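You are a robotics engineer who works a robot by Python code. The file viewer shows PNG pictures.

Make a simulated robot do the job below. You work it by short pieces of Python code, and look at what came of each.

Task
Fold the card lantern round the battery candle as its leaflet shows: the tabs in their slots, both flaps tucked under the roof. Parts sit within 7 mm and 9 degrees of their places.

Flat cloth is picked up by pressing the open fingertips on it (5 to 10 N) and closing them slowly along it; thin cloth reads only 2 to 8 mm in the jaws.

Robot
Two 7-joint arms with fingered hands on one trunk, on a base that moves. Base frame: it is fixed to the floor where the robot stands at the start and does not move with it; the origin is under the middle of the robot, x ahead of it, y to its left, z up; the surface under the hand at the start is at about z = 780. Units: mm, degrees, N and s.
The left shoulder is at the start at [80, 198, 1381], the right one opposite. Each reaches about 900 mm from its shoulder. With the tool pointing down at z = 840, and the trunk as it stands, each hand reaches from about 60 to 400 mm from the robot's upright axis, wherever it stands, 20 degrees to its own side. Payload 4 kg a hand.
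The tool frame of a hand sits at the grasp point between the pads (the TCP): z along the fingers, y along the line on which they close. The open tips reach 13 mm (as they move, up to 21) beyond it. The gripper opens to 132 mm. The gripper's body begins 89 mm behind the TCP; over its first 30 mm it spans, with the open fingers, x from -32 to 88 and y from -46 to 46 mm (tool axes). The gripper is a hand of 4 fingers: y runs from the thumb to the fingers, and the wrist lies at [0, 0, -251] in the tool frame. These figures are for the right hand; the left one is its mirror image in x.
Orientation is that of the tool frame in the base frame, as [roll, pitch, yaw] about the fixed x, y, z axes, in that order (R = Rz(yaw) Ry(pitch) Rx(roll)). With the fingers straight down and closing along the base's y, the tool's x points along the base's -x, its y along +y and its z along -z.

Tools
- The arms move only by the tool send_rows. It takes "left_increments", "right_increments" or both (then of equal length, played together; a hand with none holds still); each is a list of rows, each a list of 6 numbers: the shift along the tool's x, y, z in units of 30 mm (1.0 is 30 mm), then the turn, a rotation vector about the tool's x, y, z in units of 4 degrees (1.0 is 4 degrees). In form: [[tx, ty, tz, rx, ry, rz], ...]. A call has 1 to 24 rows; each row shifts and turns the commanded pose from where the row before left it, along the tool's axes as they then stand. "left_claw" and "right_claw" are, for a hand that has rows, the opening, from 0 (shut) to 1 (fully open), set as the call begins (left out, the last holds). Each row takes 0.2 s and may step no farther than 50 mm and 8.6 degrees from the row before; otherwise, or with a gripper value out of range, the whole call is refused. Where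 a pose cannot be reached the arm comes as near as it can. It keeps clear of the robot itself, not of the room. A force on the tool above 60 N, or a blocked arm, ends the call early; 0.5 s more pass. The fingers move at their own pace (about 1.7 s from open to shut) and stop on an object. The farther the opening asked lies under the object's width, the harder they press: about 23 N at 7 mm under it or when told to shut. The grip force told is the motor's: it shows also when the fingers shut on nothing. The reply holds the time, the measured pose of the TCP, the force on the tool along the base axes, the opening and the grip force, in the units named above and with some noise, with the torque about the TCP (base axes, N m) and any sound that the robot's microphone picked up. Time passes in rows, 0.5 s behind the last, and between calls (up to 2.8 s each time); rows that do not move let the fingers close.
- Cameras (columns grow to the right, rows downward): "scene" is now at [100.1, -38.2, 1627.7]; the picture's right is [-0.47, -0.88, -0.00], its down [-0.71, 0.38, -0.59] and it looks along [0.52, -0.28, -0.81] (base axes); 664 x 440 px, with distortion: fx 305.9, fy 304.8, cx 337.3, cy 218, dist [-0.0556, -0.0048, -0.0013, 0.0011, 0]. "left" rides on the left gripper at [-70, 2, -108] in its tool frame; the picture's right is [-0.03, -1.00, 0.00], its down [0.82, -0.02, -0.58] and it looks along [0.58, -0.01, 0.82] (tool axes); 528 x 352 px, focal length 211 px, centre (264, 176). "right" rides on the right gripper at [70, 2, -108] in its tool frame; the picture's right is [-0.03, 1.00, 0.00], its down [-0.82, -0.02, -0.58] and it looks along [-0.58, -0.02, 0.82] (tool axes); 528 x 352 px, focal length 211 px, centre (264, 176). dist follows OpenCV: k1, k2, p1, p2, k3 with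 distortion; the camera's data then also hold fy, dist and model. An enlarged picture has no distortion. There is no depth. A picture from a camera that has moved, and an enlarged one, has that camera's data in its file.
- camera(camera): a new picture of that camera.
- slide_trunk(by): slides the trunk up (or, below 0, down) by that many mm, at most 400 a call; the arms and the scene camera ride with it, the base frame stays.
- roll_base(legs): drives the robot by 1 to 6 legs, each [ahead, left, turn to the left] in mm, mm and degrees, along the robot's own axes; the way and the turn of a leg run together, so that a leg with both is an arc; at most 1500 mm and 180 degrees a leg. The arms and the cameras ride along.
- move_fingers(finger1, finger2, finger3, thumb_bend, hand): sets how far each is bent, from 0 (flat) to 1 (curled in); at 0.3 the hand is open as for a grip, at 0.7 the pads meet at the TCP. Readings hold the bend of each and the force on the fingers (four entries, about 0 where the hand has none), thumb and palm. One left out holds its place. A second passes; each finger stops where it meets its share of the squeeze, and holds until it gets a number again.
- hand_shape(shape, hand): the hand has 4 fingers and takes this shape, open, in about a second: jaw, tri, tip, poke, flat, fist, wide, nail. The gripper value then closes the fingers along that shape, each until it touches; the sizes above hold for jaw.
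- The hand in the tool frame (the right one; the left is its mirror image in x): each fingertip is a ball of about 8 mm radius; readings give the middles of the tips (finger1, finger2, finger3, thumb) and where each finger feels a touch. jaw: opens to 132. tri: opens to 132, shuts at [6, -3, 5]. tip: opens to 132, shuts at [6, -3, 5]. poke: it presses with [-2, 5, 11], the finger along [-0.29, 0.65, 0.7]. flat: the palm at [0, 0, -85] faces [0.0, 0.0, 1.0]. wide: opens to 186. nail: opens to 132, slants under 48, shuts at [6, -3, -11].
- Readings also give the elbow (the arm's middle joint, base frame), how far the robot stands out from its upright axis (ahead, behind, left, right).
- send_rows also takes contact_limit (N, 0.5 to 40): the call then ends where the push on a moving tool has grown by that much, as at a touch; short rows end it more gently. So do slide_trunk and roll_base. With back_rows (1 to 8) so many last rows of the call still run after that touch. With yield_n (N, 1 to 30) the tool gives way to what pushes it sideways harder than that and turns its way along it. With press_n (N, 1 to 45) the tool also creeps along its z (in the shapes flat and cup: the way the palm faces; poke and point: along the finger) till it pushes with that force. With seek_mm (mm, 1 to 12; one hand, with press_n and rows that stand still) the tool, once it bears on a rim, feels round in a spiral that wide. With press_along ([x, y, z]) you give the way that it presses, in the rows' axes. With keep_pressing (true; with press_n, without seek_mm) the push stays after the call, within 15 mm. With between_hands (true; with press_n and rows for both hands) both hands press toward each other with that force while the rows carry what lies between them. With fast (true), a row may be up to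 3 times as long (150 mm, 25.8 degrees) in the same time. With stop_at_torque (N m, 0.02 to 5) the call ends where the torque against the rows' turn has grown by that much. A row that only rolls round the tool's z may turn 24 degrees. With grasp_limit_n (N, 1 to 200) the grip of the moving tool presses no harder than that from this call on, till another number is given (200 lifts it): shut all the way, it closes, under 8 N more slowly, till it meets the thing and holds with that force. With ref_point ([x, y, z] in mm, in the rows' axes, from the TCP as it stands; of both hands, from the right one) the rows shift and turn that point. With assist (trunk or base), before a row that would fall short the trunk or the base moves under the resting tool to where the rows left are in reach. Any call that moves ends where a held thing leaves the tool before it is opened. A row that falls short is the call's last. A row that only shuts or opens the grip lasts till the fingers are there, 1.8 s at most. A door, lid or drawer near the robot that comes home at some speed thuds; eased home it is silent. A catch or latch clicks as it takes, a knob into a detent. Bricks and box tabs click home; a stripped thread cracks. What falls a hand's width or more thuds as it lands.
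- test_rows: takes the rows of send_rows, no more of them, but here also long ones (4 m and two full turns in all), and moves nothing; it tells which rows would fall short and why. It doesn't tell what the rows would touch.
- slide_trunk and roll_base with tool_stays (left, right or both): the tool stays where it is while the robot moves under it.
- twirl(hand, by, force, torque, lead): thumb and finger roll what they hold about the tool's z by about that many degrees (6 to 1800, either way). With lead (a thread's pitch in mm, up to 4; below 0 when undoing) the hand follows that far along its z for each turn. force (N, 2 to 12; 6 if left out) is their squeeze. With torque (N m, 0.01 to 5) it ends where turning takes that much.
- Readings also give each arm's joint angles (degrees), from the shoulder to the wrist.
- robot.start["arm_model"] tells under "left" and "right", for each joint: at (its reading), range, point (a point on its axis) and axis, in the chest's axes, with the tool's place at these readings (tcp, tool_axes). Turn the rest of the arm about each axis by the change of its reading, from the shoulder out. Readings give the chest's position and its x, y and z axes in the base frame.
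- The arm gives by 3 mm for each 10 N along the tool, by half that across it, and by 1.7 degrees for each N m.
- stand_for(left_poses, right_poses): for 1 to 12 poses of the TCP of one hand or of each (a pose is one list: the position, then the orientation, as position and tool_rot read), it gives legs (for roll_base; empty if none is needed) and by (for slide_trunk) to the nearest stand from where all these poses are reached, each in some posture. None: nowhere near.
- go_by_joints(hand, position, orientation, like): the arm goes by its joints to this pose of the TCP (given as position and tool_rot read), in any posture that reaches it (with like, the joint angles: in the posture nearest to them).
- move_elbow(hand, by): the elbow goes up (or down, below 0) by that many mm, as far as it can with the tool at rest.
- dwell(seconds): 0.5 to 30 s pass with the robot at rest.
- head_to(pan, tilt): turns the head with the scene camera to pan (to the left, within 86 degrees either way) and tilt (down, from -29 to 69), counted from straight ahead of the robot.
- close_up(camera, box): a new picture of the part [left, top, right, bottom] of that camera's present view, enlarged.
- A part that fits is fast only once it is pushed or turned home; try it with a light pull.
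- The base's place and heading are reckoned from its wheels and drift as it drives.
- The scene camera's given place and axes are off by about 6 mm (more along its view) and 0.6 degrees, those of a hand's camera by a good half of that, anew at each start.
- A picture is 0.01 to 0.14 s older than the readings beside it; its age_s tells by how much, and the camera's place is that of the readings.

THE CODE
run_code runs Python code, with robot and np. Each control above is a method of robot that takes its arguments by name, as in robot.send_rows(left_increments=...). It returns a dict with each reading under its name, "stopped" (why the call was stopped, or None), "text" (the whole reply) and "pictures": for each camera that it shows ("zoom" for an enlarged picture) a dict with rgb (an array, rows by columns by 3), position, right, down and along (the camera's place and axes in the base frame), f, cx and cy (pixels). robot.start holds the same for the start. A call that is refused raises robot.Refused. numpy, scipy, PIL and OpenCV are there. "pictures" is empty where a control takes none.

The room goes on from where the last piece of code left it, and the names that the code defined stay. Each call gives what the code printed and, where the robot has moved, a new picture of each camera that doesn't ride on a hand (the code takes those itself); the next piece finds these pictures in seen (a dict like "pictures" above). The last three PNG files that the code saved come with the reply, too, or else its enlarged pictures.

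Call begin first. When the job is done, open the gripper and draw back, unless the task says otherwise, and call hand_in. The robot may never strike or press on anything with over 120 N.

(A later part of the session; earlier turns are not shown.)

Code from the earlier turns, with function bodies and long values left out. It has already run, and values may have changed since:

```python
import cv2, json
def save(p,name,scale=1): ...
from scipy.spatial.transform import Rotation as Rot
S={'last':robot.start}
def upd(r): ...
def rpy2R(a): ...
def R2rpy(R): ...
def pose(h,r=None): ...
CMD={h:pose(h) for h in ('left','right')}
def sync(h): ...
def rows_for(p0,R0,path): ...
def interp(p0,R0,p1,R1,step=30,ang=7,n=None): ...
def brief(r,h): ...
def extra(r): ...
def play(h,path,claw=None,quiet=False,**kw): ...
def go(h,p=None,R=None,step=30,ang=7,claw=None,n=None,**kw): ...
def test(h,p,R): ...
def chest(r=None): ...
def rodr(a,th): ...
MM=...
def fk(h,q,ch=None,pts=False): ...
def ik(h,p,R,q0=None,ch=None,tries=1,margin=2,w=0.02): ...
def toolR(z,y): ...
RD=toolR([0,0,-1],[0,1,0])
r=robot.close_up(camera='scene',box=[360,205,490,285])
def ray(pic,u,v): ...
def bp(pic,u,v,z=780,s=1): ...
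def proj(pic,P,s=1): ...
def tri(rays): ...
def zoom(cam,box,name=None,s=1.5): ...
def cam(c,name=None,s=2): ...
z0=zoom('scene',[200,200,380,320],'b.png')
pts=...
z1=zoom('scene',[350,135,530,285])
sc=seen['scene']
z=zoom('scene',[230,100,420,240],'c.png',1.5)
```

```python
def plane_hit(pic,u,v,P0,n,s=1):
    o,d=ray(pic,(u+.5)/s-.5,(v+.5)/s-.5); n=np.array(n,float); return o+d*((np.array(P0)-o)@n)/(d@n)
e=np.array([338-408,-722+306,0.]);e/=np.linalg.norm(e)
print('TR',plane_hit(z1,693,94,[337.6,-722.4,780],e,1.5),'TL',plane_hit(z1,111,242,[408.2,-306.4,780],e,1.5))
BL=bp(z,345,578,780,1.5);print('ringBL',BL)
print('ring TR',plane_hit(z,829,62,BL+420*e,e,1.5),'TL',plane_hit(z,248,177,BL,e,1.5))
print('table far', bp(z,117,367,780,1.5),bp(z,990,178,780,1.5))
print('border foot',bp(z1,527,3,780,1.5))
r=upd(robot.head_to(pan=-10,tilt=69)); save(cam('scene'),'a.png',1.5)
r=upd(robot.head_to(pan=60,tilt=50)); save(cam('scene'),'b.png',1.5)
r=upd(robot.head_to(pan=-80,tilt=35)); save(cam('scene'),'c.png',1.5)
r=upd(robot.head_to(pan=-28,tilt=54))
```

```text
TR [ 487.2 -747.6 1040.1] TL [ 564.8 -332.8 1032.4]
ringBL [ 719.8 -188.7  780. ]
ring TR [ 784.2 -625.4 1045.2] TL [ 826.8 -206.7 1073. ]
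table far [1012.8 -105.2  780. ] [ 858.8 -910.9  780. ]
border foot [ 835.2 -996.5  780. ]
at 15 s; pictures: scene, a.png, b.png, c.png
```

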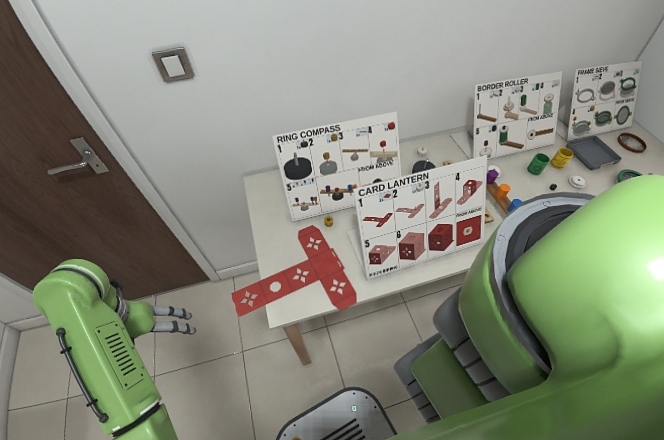

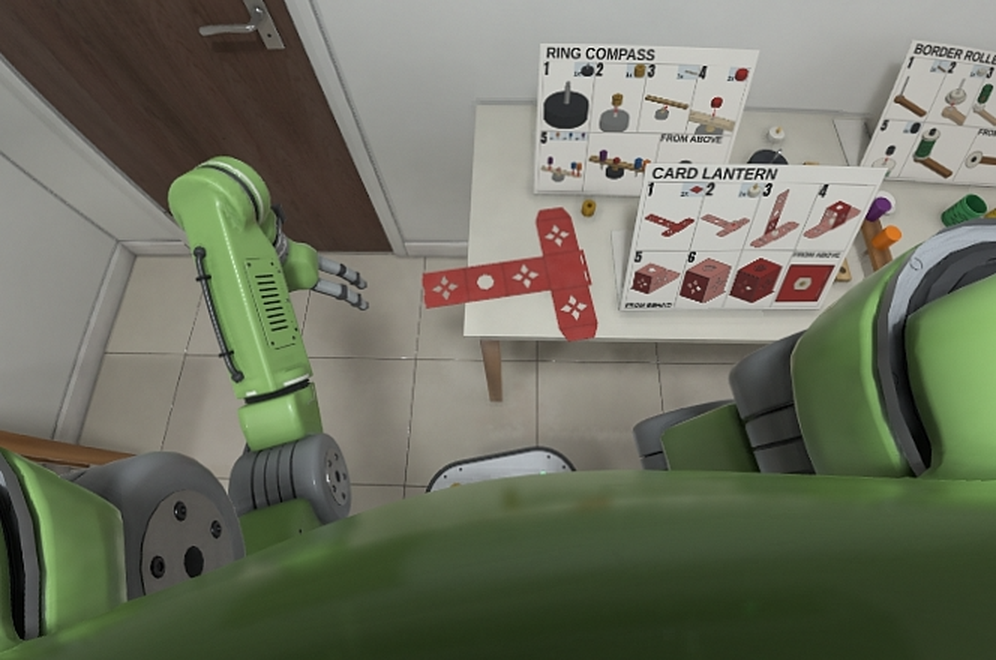

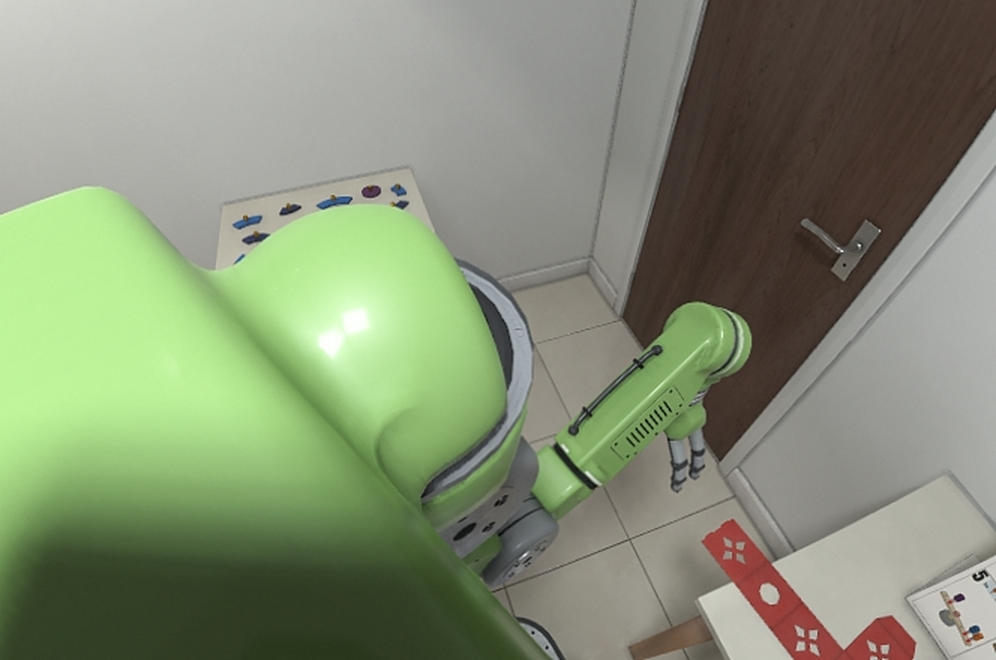

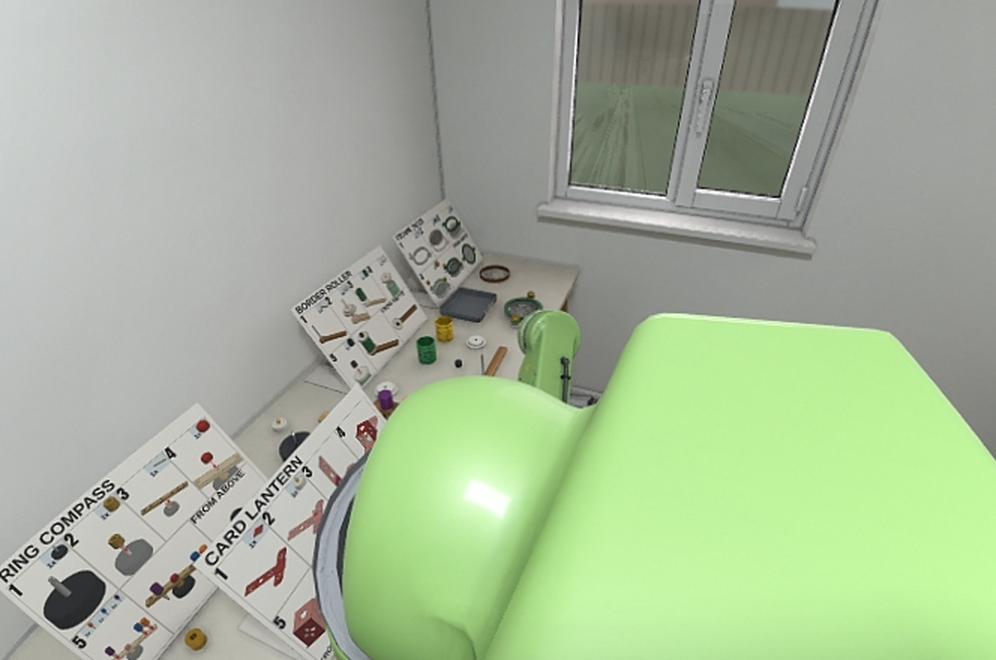

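```python
def Rz(a): return Rot.from_euler('z',a,degrees=True).as_matrix()
def Rx(a): return Rot.from_euler('x',a,degrees=True).as_matrix()
def Ry(a): return Rot.from_euler('y',a,degrees=True).as_matrix()
def basepose(): return np.array(S['last']['robot x, y, heading'],float)
def syncall():
    for h in CMD: sync(h)
def drive(legs,**kw):
    r=upd(robot.roll_base(legs=[[float(x) for x in l] for l in legs],**kw)); syncall(); print('base',basepose(),r['stopped'],r['stands out']); extra(r); return r
def drive_to(x,y,th=None,**kw):
    b=basepose(); d=Rz(-b[2])@np.array([x-b[0],y-b[1],0]); legs=[[d[0],d[1],0]]
    if th is not None and abs(th-b[2])>0.5: legs.append([0,0,th-b[2]])
    return drive(legs,**kw)
def trunk(by,**kw):
    r=upd(robot.slide_trunk(by=float(by),**kw)); syncall(); print('chest',r['chest position'],r['stopped']); extra(r); return r
TO=np.array([407.,13,0]); TN=np.array([.985,-.17,0]); TE=np.array([-.17,-.985,0])
def T(s,d,z=0): return TO+s*TE+d*TN+np.array([0,0,z])
def sd(p): return np.array([(p-TO)@TE,(p-TO)@TN,p[2]])
r=go('left',[330,480,1020],Rz(40)@RD); r=go('left',[100,600,1030],Rz(80)@RD)
print(r['left_joint angles'],r['stands out'])
drive([[0,0,-9.8]])
p=T(640,-350); drive_to(p[0],p[1])
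r=upd(robot.head_to(pan=-10,tilt=55))
```

```text
left pos [ 329.5  480.6 1021.2] rot [ 179.8    0.  -140.1] F [-0.6  0.7  0.2] w 131.7 ff [0.0, 0.0, 0.1, 0.0, 0.1, 0.1] stop None t 17.3
   > left joints allow a turn about the tool's z of: [20.0, -340.0]
left pos [  98.7  599.7 1033.1] rot [-179.9    0.  -100.2] F [-0.3 -0.7  0.4] w 131.7 ff [0.0, 0.0, 0.0, 0.0, 0.1, 0.1] stop None t 19.7
   > left joints allow a turn about the tool's z of: [20.0, -340.0]
[87.2, -16.4, 72.9, 59.2, 113.1, 156.0, -164.3] [275.0, 275.0, 695.0, 724.0]
base [-5.3 -0.6 -9.7] None [275.0, 275.0, 695.0, 724.0]
base [ -36.1 -557.1   -9.3] None [275.0, 275.0, 697.0, 723.0]
at 26 s; pictures: scene
```

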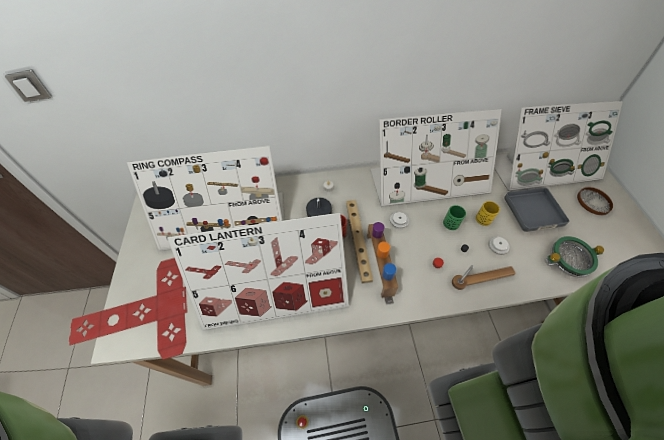

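```python
z=zoom('scene',[270,140,420,240],'a.png',1.5)
sc=seen['scene']
for k,(u,v,zz) in {'candle':(328,187,790),'dark':(319,207,800),'beamfar':(352,203,790),'beamnear':(366,282,790),'purple':(378,227,900),'blue':(389,271,900),'borderBL':(382,207,780),'leafBR':(350,306,780),'corner':(91,364,780),'tablefront':(400,325,780),'far':(300,174,780)}.items(): print(k,bp(sc,u,v,zz),sd(bp(sc,u,v,zz)))
print(sd(np.r_[basepose()[:2],0]))
def chest_at(x,y,th,z): return np.array([x,y,z],float),Rz(th)
c=bp(sc,328,187,790)
for d in (-200,-150,-100):
  for zt in (1380,1300,1230):
    b=T(600,d); ch=chest_at(b[0],b[1],-9.8,zt)
    q,e=ik('right',np.r_[c[:2],795],Rz(-9.8)@RD,ch=ch); P=fk('right',q,ch,True)[2]
    print(d,zt,q,round(e,1),'elbow',sd(P[3]),'wrist',sd(P[5]))
```

```text
candle [ 778.4 -804.8  790. ] [742.4 504.9 790. ]
dark [ 692.8 -743.4  800. ] [696.5 410.1 800. ]
beamfar [ 678.1 -861.9  790. ] [815.7 415.8 790. ]
beamnear [ 381.5 -793.3  790. ] [798.5 111.9 790. ]
purple [ 490.  -867.2  900. ] [852.9 231.4 900. ]
blue [ 349.4 -837.7  900. ] [847.8  87.8 900. ]
borderBL [ 632.5 -959.9  780. ] [920.  387.5 780. ]
leafBR [ 331.1 -722.9  780. ] [737.8  50.3 780. ]
corner [400.9   8.7 780. ] [  5.2  -5.2 780. ]
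tablefront [ 231.8 -836.2  780. ] [866.3 -28.2 780. ]
far [ 886.6 -725.6  780. ] [646. 598. 780.]
[ 637.  -339.5    0. ]
-200 1380 [ -4.9  60.4 -12.1  18.9 160.9  69.7  75.6] 48.4 elbow [ 770.5  172.4 1213.1] wrist [ 748.   438.7 1061.9]
-200 1300 [ -4.9  67.2 -12.   18.9 156.1  83.3  70.9] 22.6 elbow [ 769.   190.2 1169.8] wrist [ 745.1  472.8 1051.9]
-200 1230 [ -4.8  73.2 -11.7  18.9 151.5  95.   66.2] 6.2 elbow [ 768.   202.2 1133.6] wrist [ 743.2  496.  1047.5]
-150 1380 [ -5.3  59.3 -12.   18.9 159.1  74.9  74.3] 16.2 elbow [ 768.6  219.1 1207.8] wrist [ 744.5  482.7 1052.1]
-150 1300 [ -5.3  46.6   9.5  26.4 149.6  99.2  64.8] 0.1 elbow [ 769.7  208.3 1121.6] wrist [ 742.4  504.8 1046.3]
-150 1230 [ -5.3  39.7  21.9  33.6 140.7 117.3  55.9] 0.0 elbow [ 770.6  199.1 1053.7] wrist [ 742.4  504.8 1046.3]
-100 1380 [ -5.8  34.1  13.1  29.  153.1  90.9  68.8] 0.1 elbow [ 771.2  218.7 1154. ] wrist [ 742.4  504.8 1046.3]
-100 1300 [ -5.8  24.2  28.1  39.4 143.5 111.9  59.2] 0.0 elbow [ 773.1  200.5 1073.2] wrist [ 742.4  504.9 1046.3]
-100 1230 [ -5.8  22.3  34.6  45.8 133.7 129.   49.4] 0.0 elbow [ 773.1  201.  1013.9] wrist [ 742.4  504.9 1046.3]
at 26 s; pictures: a.png
```

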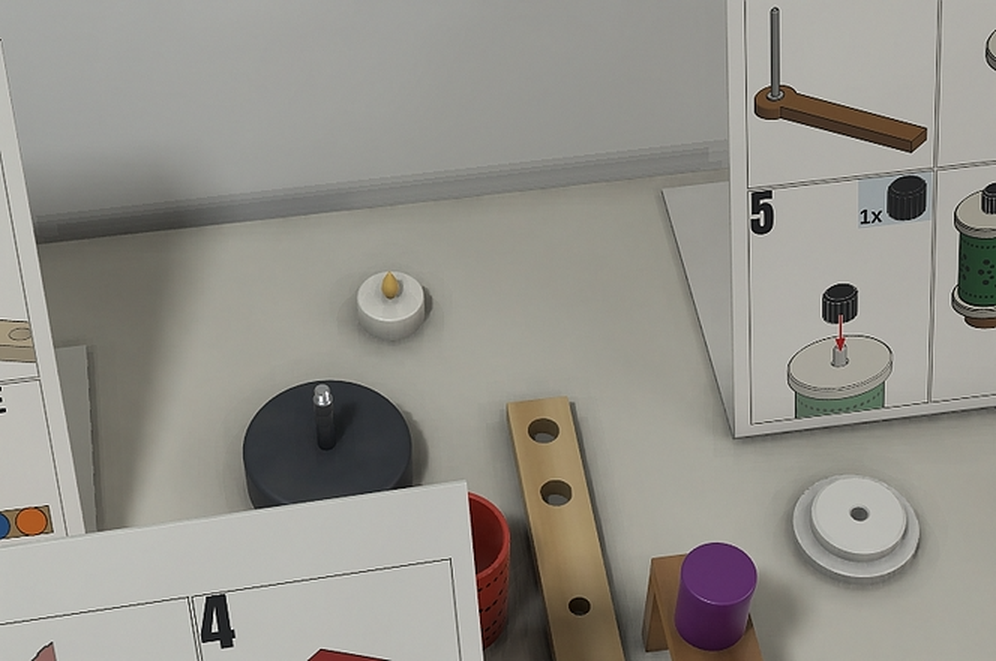

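```python
def check(h,path,verbose=False):
    q=np.array(S['last'][h+'_joint angles'],float); worst=0; out=[]
    for p,R in path:
        q,e=ik(h,np.array(p),R,q); worst=max(worst,e); out.append(q)
        if verbose: print(np.array(p),q,round(e,1),'elbow',fk(h,q,None,True)[2][3])
    return worst,out
def poly(h,wps,step=30,ang=7):
    p0,R0=CMD[h]; path=[]
    for p,R in wps:
        R=R0 if R is None else R; p=p0 if p is None else np.array(p,float)
        path+=interp(p0,R0,p,R,step,ang); p0,R0=p,R
    return path
p=T(690,-340); drive_to(p[0],p[1])
R1=Rz(-9.8)@RD
path=poly('right',[(T(1300,-60,1070),R1),(T(1100,180,1110),R1),(T(860,230,1110),R1)])
w,qs=check('right',path); print(w,qs[-1])
if w<2: r=play('right',path,claw=0.55)
save(cam('right'),'a.png',2)
```

```text
base [ -48.6 -609.8   -9.4] None [275.0, 275.0, 690.0, 729.0]
0.0012467868805809067 [ -3.4  12.3  68.4  36.8 107.4 162.   21.3]
right pos [ 487.7 -871.6 1109.1] rot [-179.8    0.   170.2] F [0.1 0.1 0.6] w 73.5 ff [0.0, 0.0, 0.0, 0.0, 0.1, 0.0] stop None t 34.4
   > right joints allow a turn about the tool's z of: [150.0, -210.0]
at 34 s; pictures: scene, a.png
```

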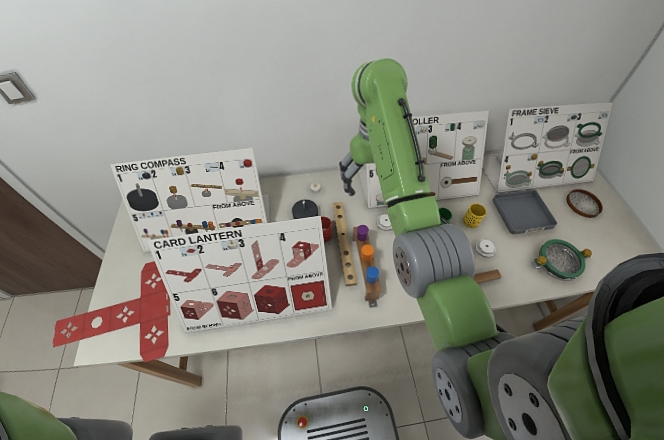

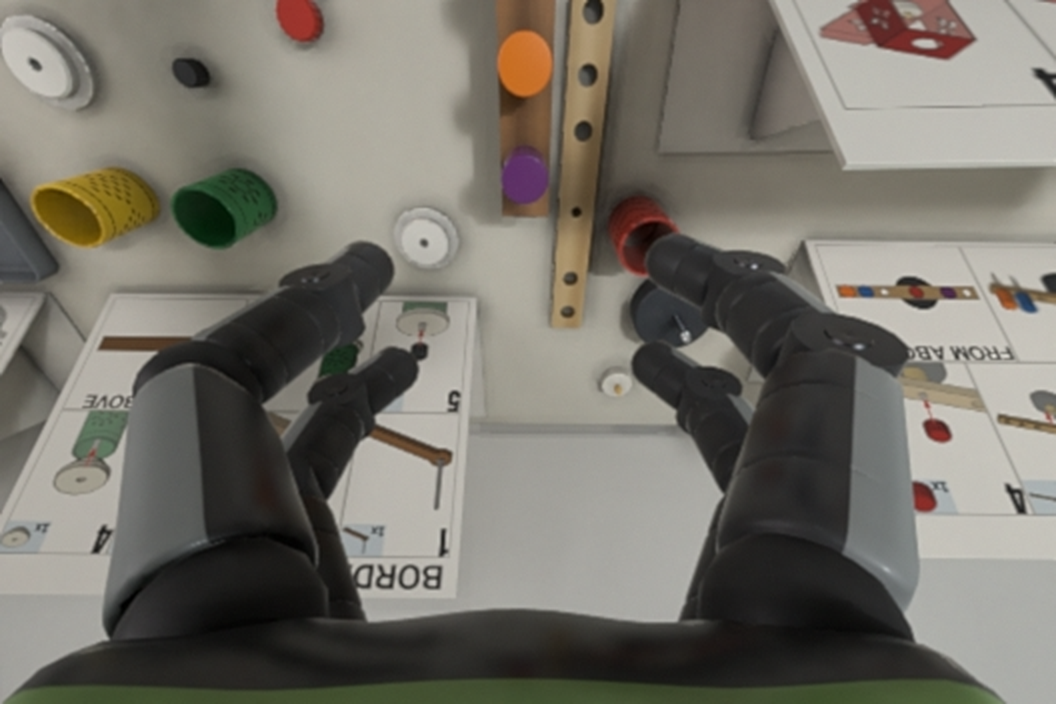

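```python
r=go('right',T(765,230,1110))
drive([[120,0,0]]); drive([[120,0,0]])
print(sd(pose('right')[0]))
pr=cam('right','a.png',2)
```

```text
right pos [ 504.1 -776.7 1107.8] rot [-179.8    0.1  170.2] F [ 0.2 -0.6  0.4] w 73.5 ff [0.0, 0.1, 0.1, 0.1, 0.1, 0.0] stop None t 35.6
   > right joints allow a turn about the tool's z of: [140.0, -220.0]
base [  74.9 -629.4   -9.3] None [634.0, 275.0, 696.0, 278.0]
base [ 193.5 -650.7   -9.7] None [633.0, 275.0, 696.0, 278.0]
[ 762.9  475.3 1107.3]
at 40 s; pictures: scene, a.png
```

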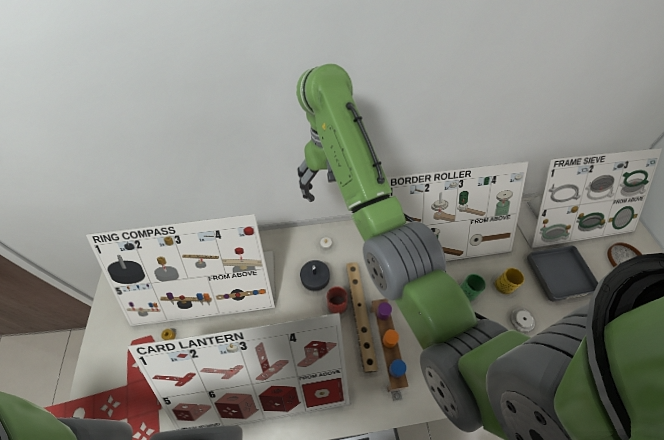

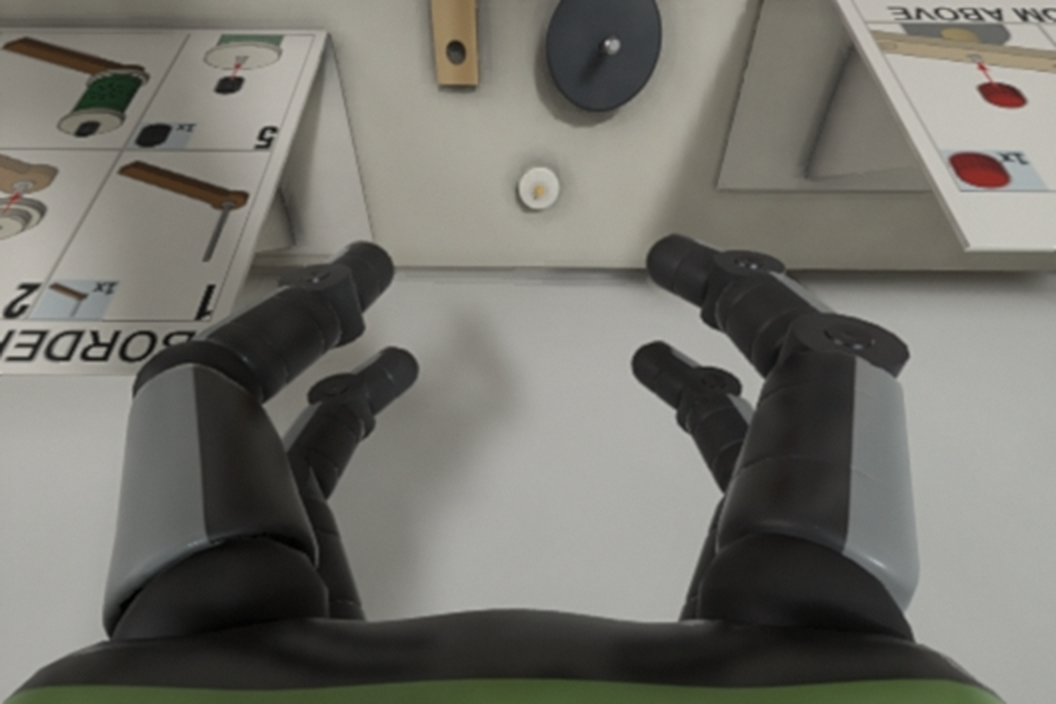

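```python
c1=bp(pr,538,188,797,2); print('candle',c1,sd(c1))
pin1=ray(pr,610/2,45/2)
sc=seen['scene']; print(sd(bp(sc,326,243,790)))
path=poly('right',[(np.r_[c1[:2],940],None)])
w,qs=check('right',path); print(w,qs[-1],sd(fk('right',qs[-1],None,True)[2][3]))
q,e=ik('right',np.r_[c1[:2],795],R1,qs[-1]); print(q,e,sd(fk('right',q,None,True)[2][3]))
if w<2: r=play('right',path)
pr2=cam('right','a.png',2)
```

```text
candle [ 781.6 -817.5  797. ] [754.4 510.2 797. ]
[749.8 512.6 790. ]
0.0039339134520885 [-13.5  30.   19.8  48.9 137.6 122.4  61.7] [ 826.4  212.  1180.9]
[-13.4  56.1 -11.9  19.  159.6  73.7  83.1] 3.278675588346481 [ 815.6  257.4 1217.9]
right pos [ 782.4 -815.8  943.7] rot [-179.8   -0.1  169.9] F [ 0.3 -0.6 -0.5] w 73.5 ff [0.1, 0.0, 0.1, 0.0, 0.0, 0.0] stop None t 41.3
   > right joints allow a turn about the tool's z of: [110.0, -240.0]
at 41 s; pictures: scene, a.png
```

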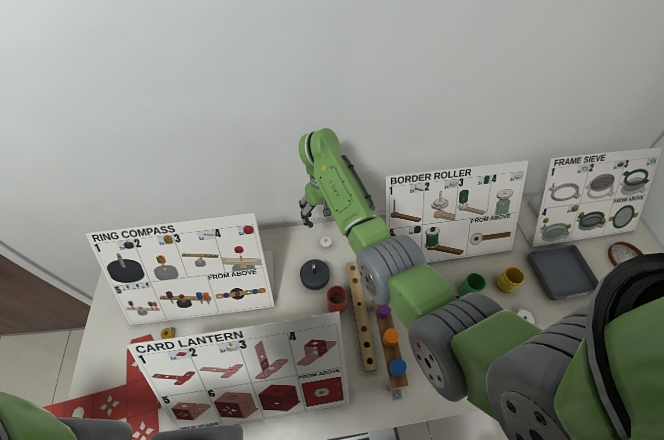

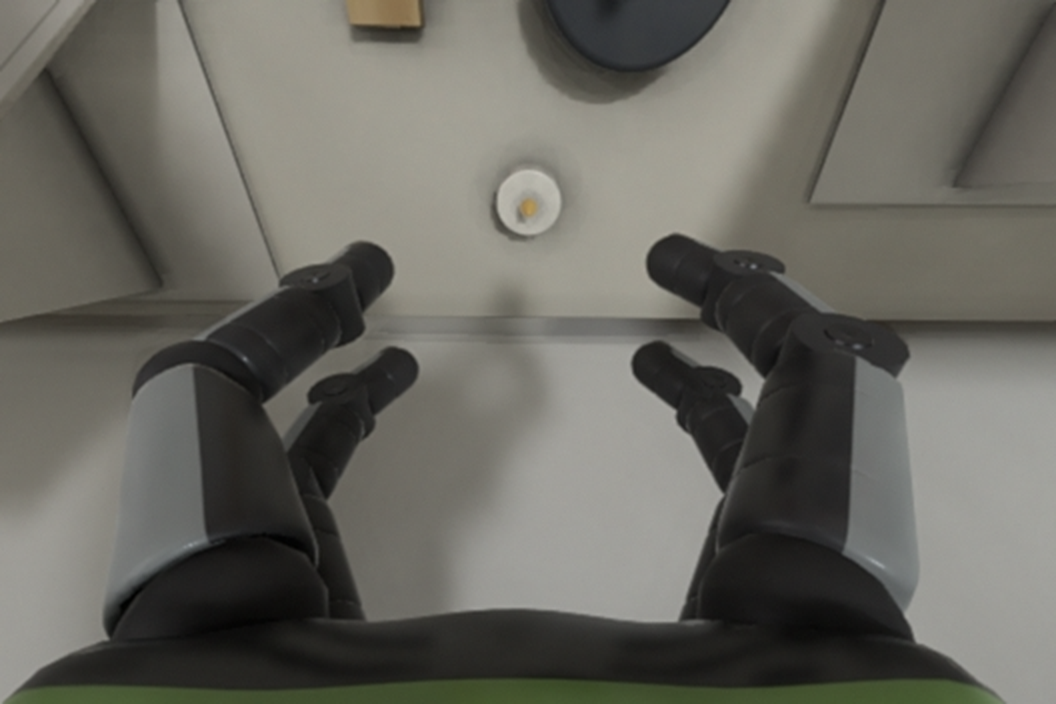

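```python
c2=bp(pr2,528,201,797,2); print('candle',c2,sd(c2), 'dia',np.linalg.norm(bp(pr2,496,201,797,2)-bp(pr2,561,201,797,2)))
z=zoom('scene',[285,225,365,305],'b.png',1.5)
print(S['last']['chest position'])
dz=1365-S['last']['chest position'][2]
trunk(dz)
r=go('right',np.r_[c2[:2],885],R1)
pr3=cam('right','a.png',2)
print(pin1)
```

```text
candle [ 781.5 -816.4  797. ] [753.3 509.9 797. ] dia 38.21383487628819
[194.7, -647.5, 1403.6]
chest [194.2, -647.9, 1364.2] None
right pos [ 782.3 -817.8  883.3] rot [-179.8    0.1  170. ] F [ 0.4 -0.6  0.1] w 73.5 ff [0.0, 0.0, 0.0, 0.0, 0.1, 0.1] stop None t 43.4
   > right joints allow a turn about the tool's z of: [110.0, -240.0]
(array([ 677.7, -803.9, 1214.2]), array([ 0. ,  0.2, -1. ]))
at 43 s; pictures: scene, b.png, a.png
```

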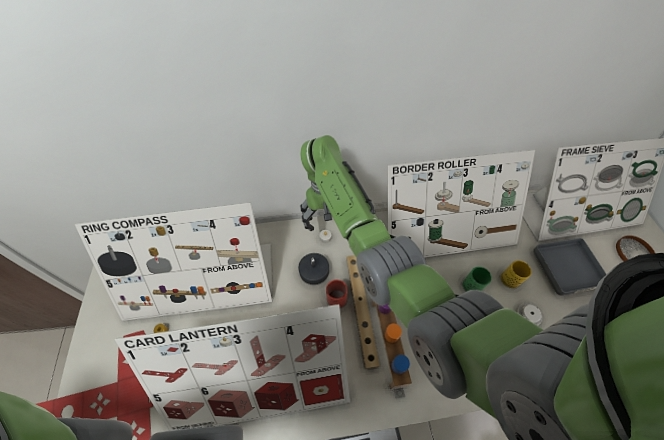

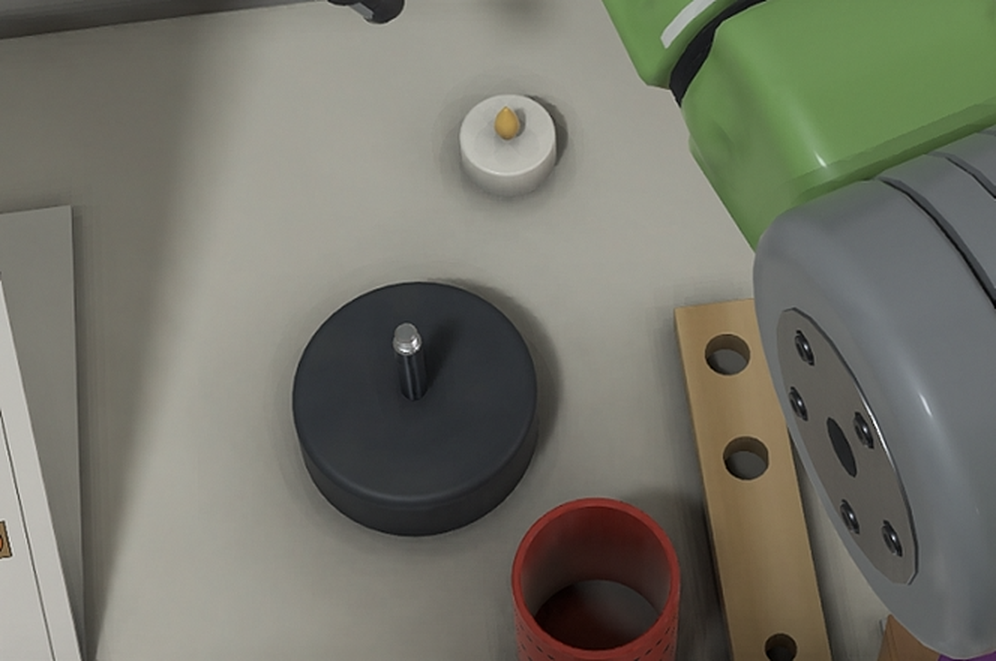

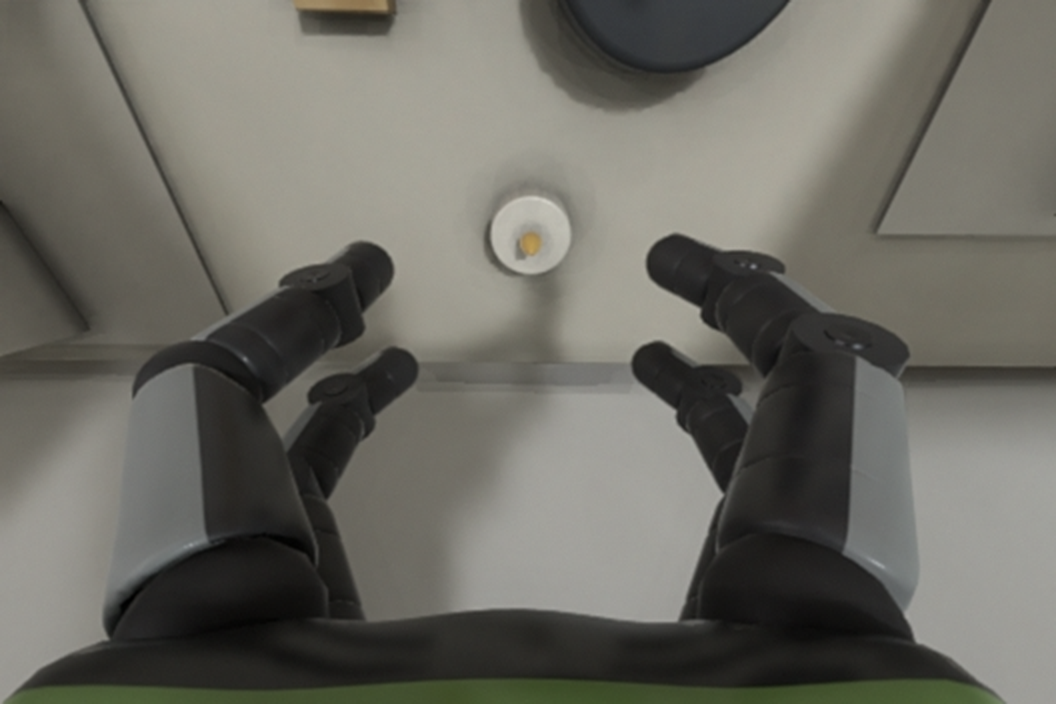

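```python
print('pin',tri([pin1,ray(z,406/1.5,335/1.5)]))
c3=bp(pr3,530,234,797,2); print('candle',c3)
r=go('right',np.r_[c3[:2],835],claw=0.4); print(r['right_fingertips'])
r=go('right',np.r_[c3[:2],792],step=4,contact_limit=3); print(r['right_fingertips'])
pr4=cam('right','a.png',2)
```

```text
pin (array([ 685.5, -747.1,  851.9]), [1.8438493450042128, 1.8438493450041973])
candle [ 781.6 -815.9  797. ]
right pos [ 782.4 -817.3  833.3] rot [-179.8    0.   169.9] F [ 0.7 -0.2 -0.4] w 52.8 ff [0.1, 0.1, 0.1, 0.0, 0.0, 0.0] stop None t 44.3
   > right joints allow a turn about the tool's z of: [100.0, -250.0]
[[18.1, 35.2, 5.1], [-18.6, 34.9, 4.7], [-17.9, -35.7, 5.5], [18.0, -33.1, 5.0]]
right pos [ 782.1 -815.4  794. ] rot [-179.8    0.1  170. ] F [-0.1  0.9  0.1] w 53.3 ff [0.0, 0.2, 0.1, 0.0, 0.1, 0.0] stop stopped in row 11 (right hand): the force on the tool changed by as much as was asked; the commanded pose now lies on the row's line, as far along as the tool got t 47.1
   > right joints allow a turn about the tool's z of: [90.0, -250.0]
   > stopped in row 11 (right hand): the force on the tool changed by as much as was asked; the commanded pose now lies on the row's line, as far along as the tool got
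[[17.7, 33.7, 4.7], [-18.3, 33.0, 5.5], [-18.7, -34.1, 4.9], [18.3, -34.0, 5.3]]
at 47 s; pictures: scene, a.png
```

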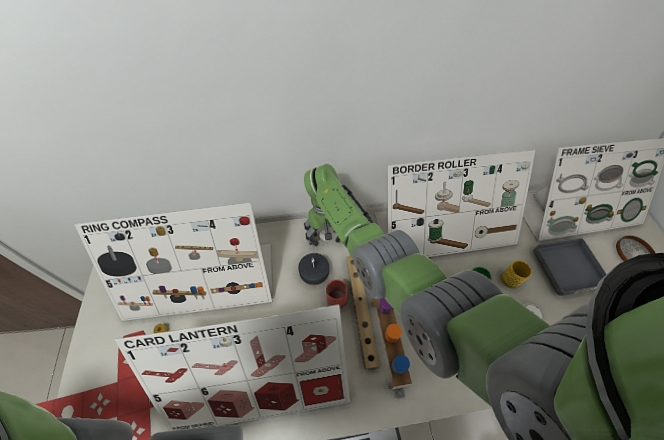

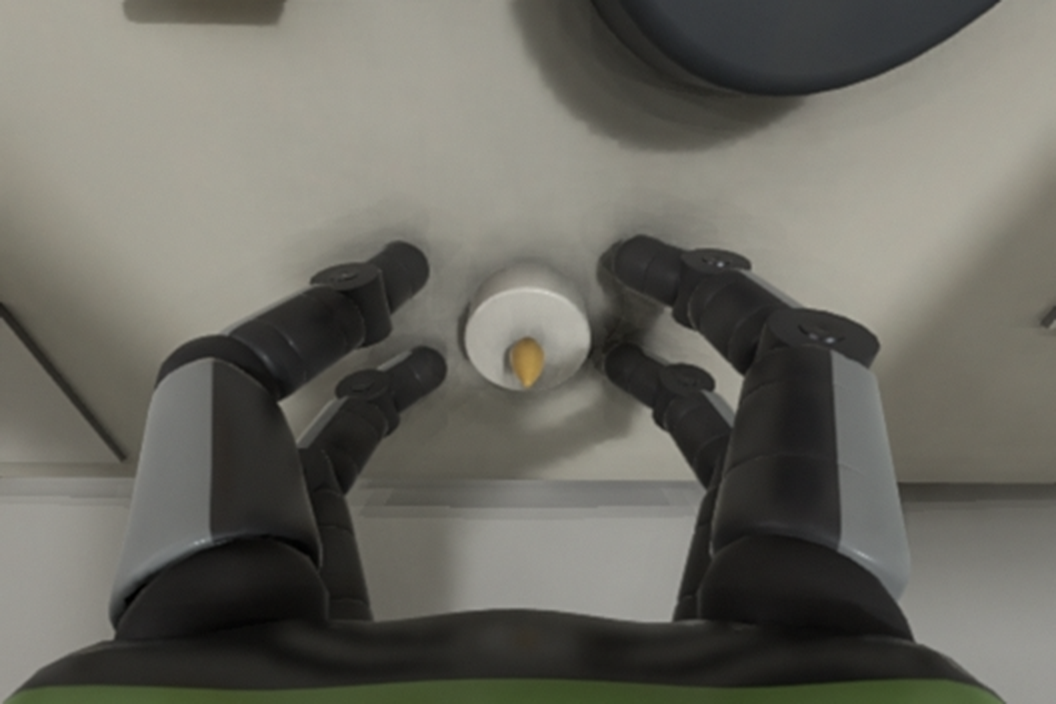

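```python
def hold(h,n=3,claw=None,**kw):
    return play(h,[CMD[h]]*n,claw,**kw)
p=CMD['right'][0]
r=go('right',p+[-0.5,0,1])
r=hold('right',6,claw=0,grasp_limit_n=8); print(r['right_fingertips'])
r=go('right',CMD['right'][0]+[0,0,60],step=10); print(r['right_fingertips'])
pr4=cam('right','a.png',2)
```

```text
right pos [ 781.7 -815.3  794.2] rot [-179.8    0.1  169.9] F [ 0.   0.1 -0.5] w 53.4 ff [0.1, 0.0, 0.1, 0.1, 0.1, 0.0] stop None t 47.4
   > right joints allow a turn about the tool's z of: [90.0, -250.0]
right pos [ 782.4 -815.2  795.5] rot [-179.8    0.1  169.9] F [ 0.3  0.4 -0.2] w 17.0 ff [8.8, 6.3, 8.2, 0.0, 4.7, 0.0] stop None t 50.4
   > right joints allow a turn about the tool's z of: [90.0, -250.0]
[[17.5, 15.1, 4.9], [-18.2, 13.5, 4.8], [-17.5, -15.3, 5.1], [18.5, -15.6, 3.7]]
right pos [ 781.1 -815.8  856.4] rot [-179.9    0.1  170. ] F [ 0.6 -0.1  0.1] w 16.9 ff [9.2, 7.0, 8.9, 0.0, 6.1, 0.1] stop None t 52.0
   > right joints allow a turn about the tool's z of: [100.0, -240.0]
[[17.5, 15.1, 4.9], [-18.2, 13.5, 4.8], [-17.5, -15.3, 5.1], [18.5, -15.6, 3.7]]
at 52 s; pictures: scene, a.png
```

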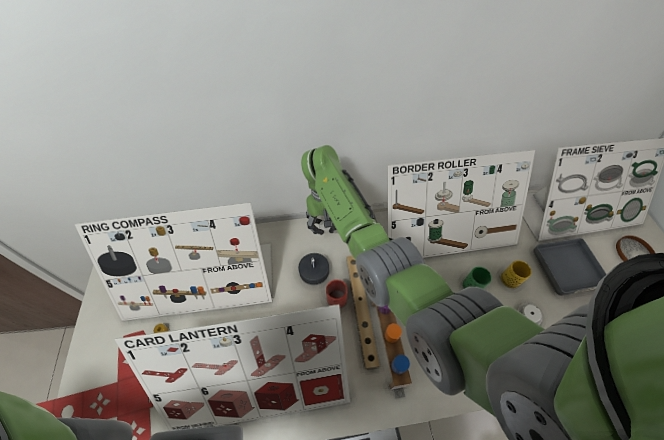

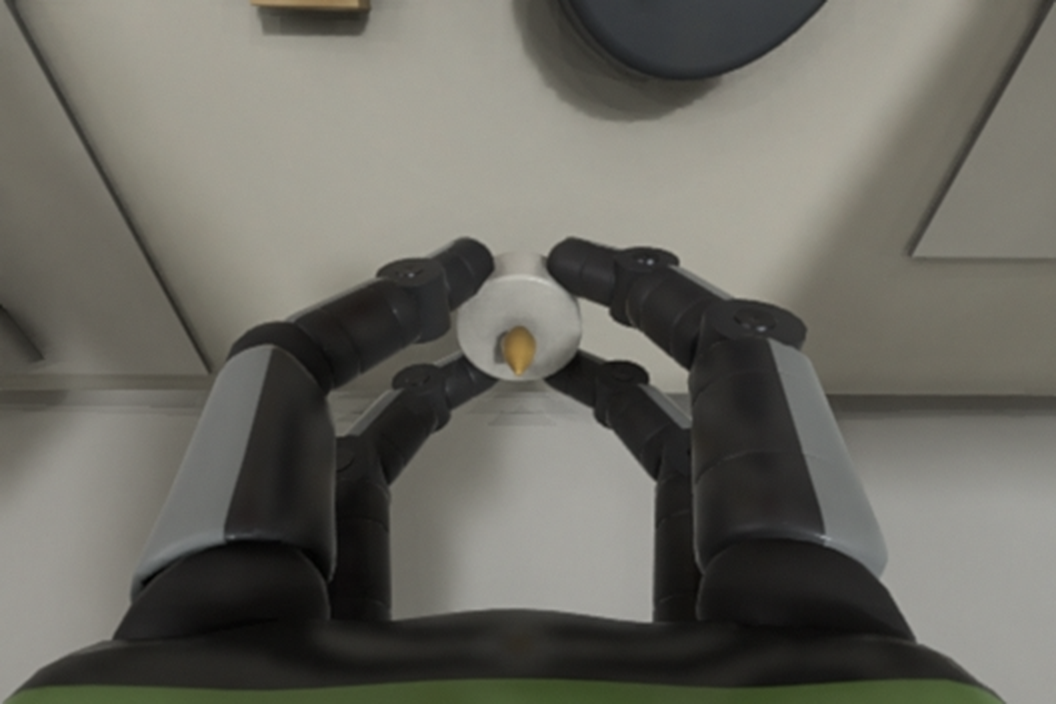

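```python
r=go('right',T(765,490,1000),step=15)
trunk(40)
r=go('right',T(770,470,1120),step=15)
drive([[-330,0,0]])
r=upd(robot.head_to(pan=55,tilt=45))
print(r['right_gripper_width'],r['right_finger forces'])
```

```text
right pos [ 759.6 -824.6 1001.5] rot [-179.8    0.2  169.8] F [ 0.7 -0.2 -0.7] w 17.2 ff [10.8, 7.7, 10.6, 0.0, 7.1, 0.1] stop None t 54.5
   > right joints allow a turn about the tool's z of: [140.0, -230.0]
chest [195.3, -647.7, 1402.2] None
right pos [ 740.1 -826.  1120.3] rot [-179.8    0.1  169.9] F [ 0.1  0.1 -0.1] w 17.3 ff [10.5, 7.4, 10.8, 0.1, 7.4, 0.0] stop None t 57.3
   > right joints allow a turn about the tool's z of: [140.0, -220.0]
base [-136.3 -597.4   -9.3] None [628.0, 275.0, 696.0, 277.0]
17.3 [10.7, 7.8, 11.0, 0.0, 7.7, 0.0]
at 62 s; pictures: scene
```

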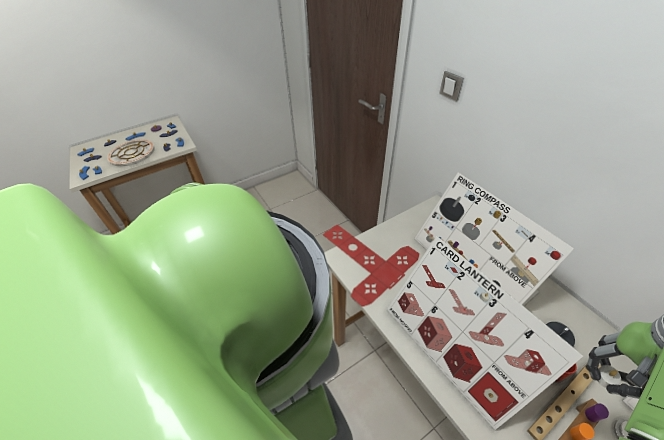

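```python
sc=seen['scene']
for k,(u,v,zz) in {'st near R':(198,149,750),'st near L':(70,189,750),'st far R':(177,114,750),'room corner':(297,167,0),'door L':(318,189,0),'wall floor':(250,185,0),'leg':(340,345,0),'corner':(324,252,780)}.items(): print(k,bp(sc,u,v,zz),sd(bp(sc,u,v,zz)))
for h in ('left','right'):
    m=MM[h]; print(h,[round(float(np.linalg.norm(m['P'][i+1]-m['P'][i]))) for i in range(6)],np.linalg.norm(m['tcp']-m['P'][5]))
# reach for the side pinch of the tab wall, robot facing -y
def pinchR(phi,pitch=0):
    # tool z along +x (pitched down), camera side (tool x) up when phi=270
    R=np.c_[[0,0,1],[0,-1,0],[1,0,0]].astype(float)
    return Rx(phi-270)@Ry(pitch)@R
for (bx,by,th,zc) in [(480,300,-90,1250),(420,300,-90,1200),(420,350,-85,1200),(380,320,-75,1200)]:
    ch=chest_at(bx,by,th,zc); print(bx,by,th,zc)
    q=None
    for phi,(y,z_) in [(270,(-257,830)),(225,(-280,880)),(180,(-250,950)),(135,(-200,990)),(90,(-177,1000)),(45,(-20,935)),(0,(40,781))]:
        q,e=ik('right',np.array([492,y,z_]),pinchR(phi),q,ch,tries=5 if q is None else 1); print('  ',phi,q,round(e,1),fk('right',q,ch,True)[2][3])
    q,e=ik('left',np.array([580,-217,794]),toolR([0,0,-1],[1,0,0]),None,ch,tries=5); print('  left',q,round(e,1),fk('left',q,ch,True)[2][3])
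```

```text
st near R [ 436.9 1080.4  750. ] [-1056.5  -152.1   750. ]
st near L [-209.4 1226.3  750. ] [-1090.3  -813.4   750. ]
st far R [ 536.3 1602.8  750. ] [-1587.9  -142.9   750. ]
room corner [1340.  1406.9    0. ] [-1531.6   682.1     0. ]
door L [1264.7 1028.7    0. ] [-1146.3   672.1     0. ]
wall floor [ 876.5 1490.     0. ] [-1534.6   211.3     0. ]
leg [447.6 -60.5   0. ] [65.5 52.5  0. ]
corner [429.6  12.9 780. ] [ -3.7  22.3 780. ]
left [100, 168, 172, 104, 207, 70] 251.40121320311883
right [100, 168, 172, 104, 207, 70] 251.3023079878098
480 300 -90 1250
   270 [   5.1   33.5    7.    21.1  126.3 -116.    10.3] 0.1 [ 263.3   -6.5 1006.6]
   225 [   4.9   30.6    9.5   33.3  127.5 -116.3  -22.7] 0.0 [ 264.9    1.3 1001.1]
   180 [   5.2   15.1   18.6   59.4  129.6 -117.   -47.5] 0.0 [268.6  55.4 969. ]
   135 [   5.8    4.5   21.5   78.4  131.1 -117.7  -80.8] 0.0 [271.6 102.9 948.3]
   90 [   6.2    1.8   19.6   86.7  131.8 -118.  -122. ] 0.0 [273.  122.5 939.5]
   45 [  10.3  -10.5  -11.4  122.4  135.7 -125.1 -170. ] 2.4 [294.4 280.4 916.1]
   0 [  15.7  -10.5  -12.1  119.8  152.8 -162.  -170. ] 149.2 [300.4 281.3 916.4]
  left [ -12.7    1.8   42.4   63.4  127.7  137.6 -129.5] 0.0 [646.3  77.3 987. ]
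420 300 -90 1200
   270 [  -2.    17.7   27.    29.6  124.6 -106.8   18.3] 0.0 [230.7  27.  946.9]
   225 [  -1.9   20.2   25.3   37.6  124.3 -106.8  -17.7] 0.0 [230.7  18.7 951.4]
   180 [  -2.     9.4   31.9   58.6  123.6 -106.6  -46.1] 0.0 [229.7  56.6 932.7]
   135 [  -2.3    0.2   33.8   77.   123.  -106.5  -80.1] 0.0 [228.7  97.4 913.7]
   90 [  -2.4   -1.8   30.7   86.1  122.8 -106.4 -121.1] 0.0 [228.3 114.4 903.3]
   45 [  -3.7   -9.3  -11.6  131.7  121.7 -105.7 -170. ] 4.9 [220.3 274.9 865. ]
   0 [   9.8   -9.1  -12.1  123.9  156.1 -162.  -170. ] 145.0 [232.8 274.4 865. ]
  left [  -5.1   -1.7   52.    63.8  116.6  151.8 -148.2] 0.0 [605.8  74.9 953. ]
420 350 -85 1200
   270 [   3.9   33.5   13.    22.9  125.  -108.1   14. ] 0.1 [235.8  15.9 971.2]
   225 [   4.    34.6   12.4   31.8  124.9 -108.1  -21.5] 0.0 [235.7  12.3 974.5]
   180 [   3.9   20.6   21.3   56.2  124.5 -108.   -47.3] 0.0 [235.   57.1 942.6]
   135 [   3.8   10.5   24.4   75.2  124.2 -107.9  -80.3] 0.0 [234.5  98.8 918.5]
   90 [   3.8    8.    22.3   83.9  124.  -107.9 -121.2] 0.0 [234.3 116.  907.5]
   45 [   3.1   -4.8  -10.1  125.6  123.4 -107.2 -170. ] 0.9 [230.5 277.6 861.6]
   0 [  14.3   -4.   -12.1  119.4  155.9 -162.  -170. ] 142.2 [235.1 278.  861.6]
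  left [ -10.1   16.8   40.    52.6  125.2  141.1 -139.7] 0.0 [606.5  81.6 977.7]
380 320 -75 1200
   270 [  11.2    8.1   33.6   35.3  123.7 -104.3   19.9] 0.0 [221.5  31.8 933.2]
   225 [  11.4   11.    31.8   43.1  123.1 -104.5  -16.2] 0.0 [221.6  21.2 937.3]
   180 [  11.1    1.8   36.9   62.7  122.  -104.2  -45.7] 0.0 [220.   55.5 924.4]
   135 [  10.7   -6.7   37.9   80.7  121.  -103.9  -80.3] 0.0 [218.2  95.5 908.9]
   90 [  10.4   -8.3   34.2   89.9  120.5 -103.7 -121.5] 0.0 [217.3 112.3 899.2]
   45 [   7.9  -13.   -11.9  136.2  118.3 -102.6 -170. ] 11.2 [201.3 268.8 869.3]
   0 [  24.4  -13.   -12.1  127.3  156.  -162.  -170. ] 151.9 [223.2 268.8 869.4]
  left [ -16.4   17.9   39.5   51.3  126.   139.9 -142.5] 0.0 [587.2  83.3 980.7]
at 62 s; pictures: none, as the robot has not moved
```

```python
def W(p):
    b=basepose(); return Rz(b[2])@np.array(p,float)+np.array([b[0],b[1],0])
def WR(R): return Rz(basepose()[2])@R
print(pose('left'),S['last']['left_joint angles'])
path=poly('left',[(W([330,500,1040]),WR(Rz(45)@RD)),(W([440,330,1030]),WR(Rz(15)@RD))])
w,qs=check('left',path); print(w,qs[-1])
if w<2:
    play('left',path)
    drive_to(-50,380)
    drive([[0,0,-88-basepose()[2]]])
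    r=upd(robot.head_to(pan=30,tilt=55))
```

```text
(array([  66.2,  -19. , 1033.3]), array([[-0.3, -0.9, -0. ],
       [-0.9,  0.3, -0. ],
       [ 0. ,  0. , -1. ]])) [87.1, -14.0, 64.6, 65.3, 112.9, 156.1, -164.5]
0.0007996263900621633 [  19.7  -20.    66.2   70.1  111.7  157.3 -162.7]
left pos [ 350.  -343.4 1029.5] rot [-179.8   -0.1 -174.2] F [ 0.  -0.2  0.6] w 131.7 ff [0.0, 0.0, 0.0, 0.0, 0.0, 0.0] stop None t 66.3
   > left joints allow a turn about the tool's z of: [20.0, -340.0]
base [-52.9 369.   -9.5] None [630.0, 275.0, 414.0, 278.0]
base [-54.1 370.1 -88.2] None [629.0, 275.0, 414.0, 278.0]
at 78 s; pictures: scene
```

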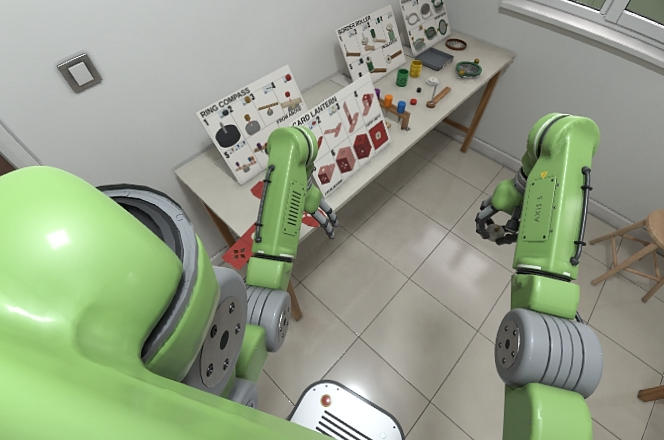

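```python
r=go('right',W([480,-260,1060]),step=20)
drive_to(440,360)
r=upd(robot.head_to(pan=8,tilt=58))
print(pose('left')[0],pose('right')[0])
```

```text
right pos [-299.3 -115.6 1060.6] rot [-180.     0.2   91.1] F [0.2 0.1 0.1] w 17.6 ff [10.7, 7.5, 11.6, 0.1, 8.2, 0.1] stop None t 81.1
   > right joints allow a turn about the tool's z of: [160.0, -200.0]
base [442.7 356.1 -88.3] None [538.0, 275.0, 414.0, 319.0]
[ 783.   -65.6 1028.5] [ 196.1 -130.  1060.1]
at 86 s; pictures: scene
```

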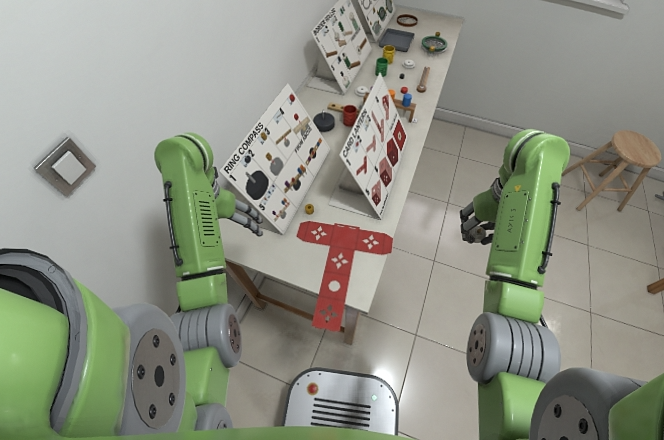

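```python
za=zoom('scene',[260,200,440,335],'a.png',1.5)
zb=zoom('scene',[290,205,400,280],'b.png',1.5)
```

```text
at 86 s; pictures: a.png, b.png
```

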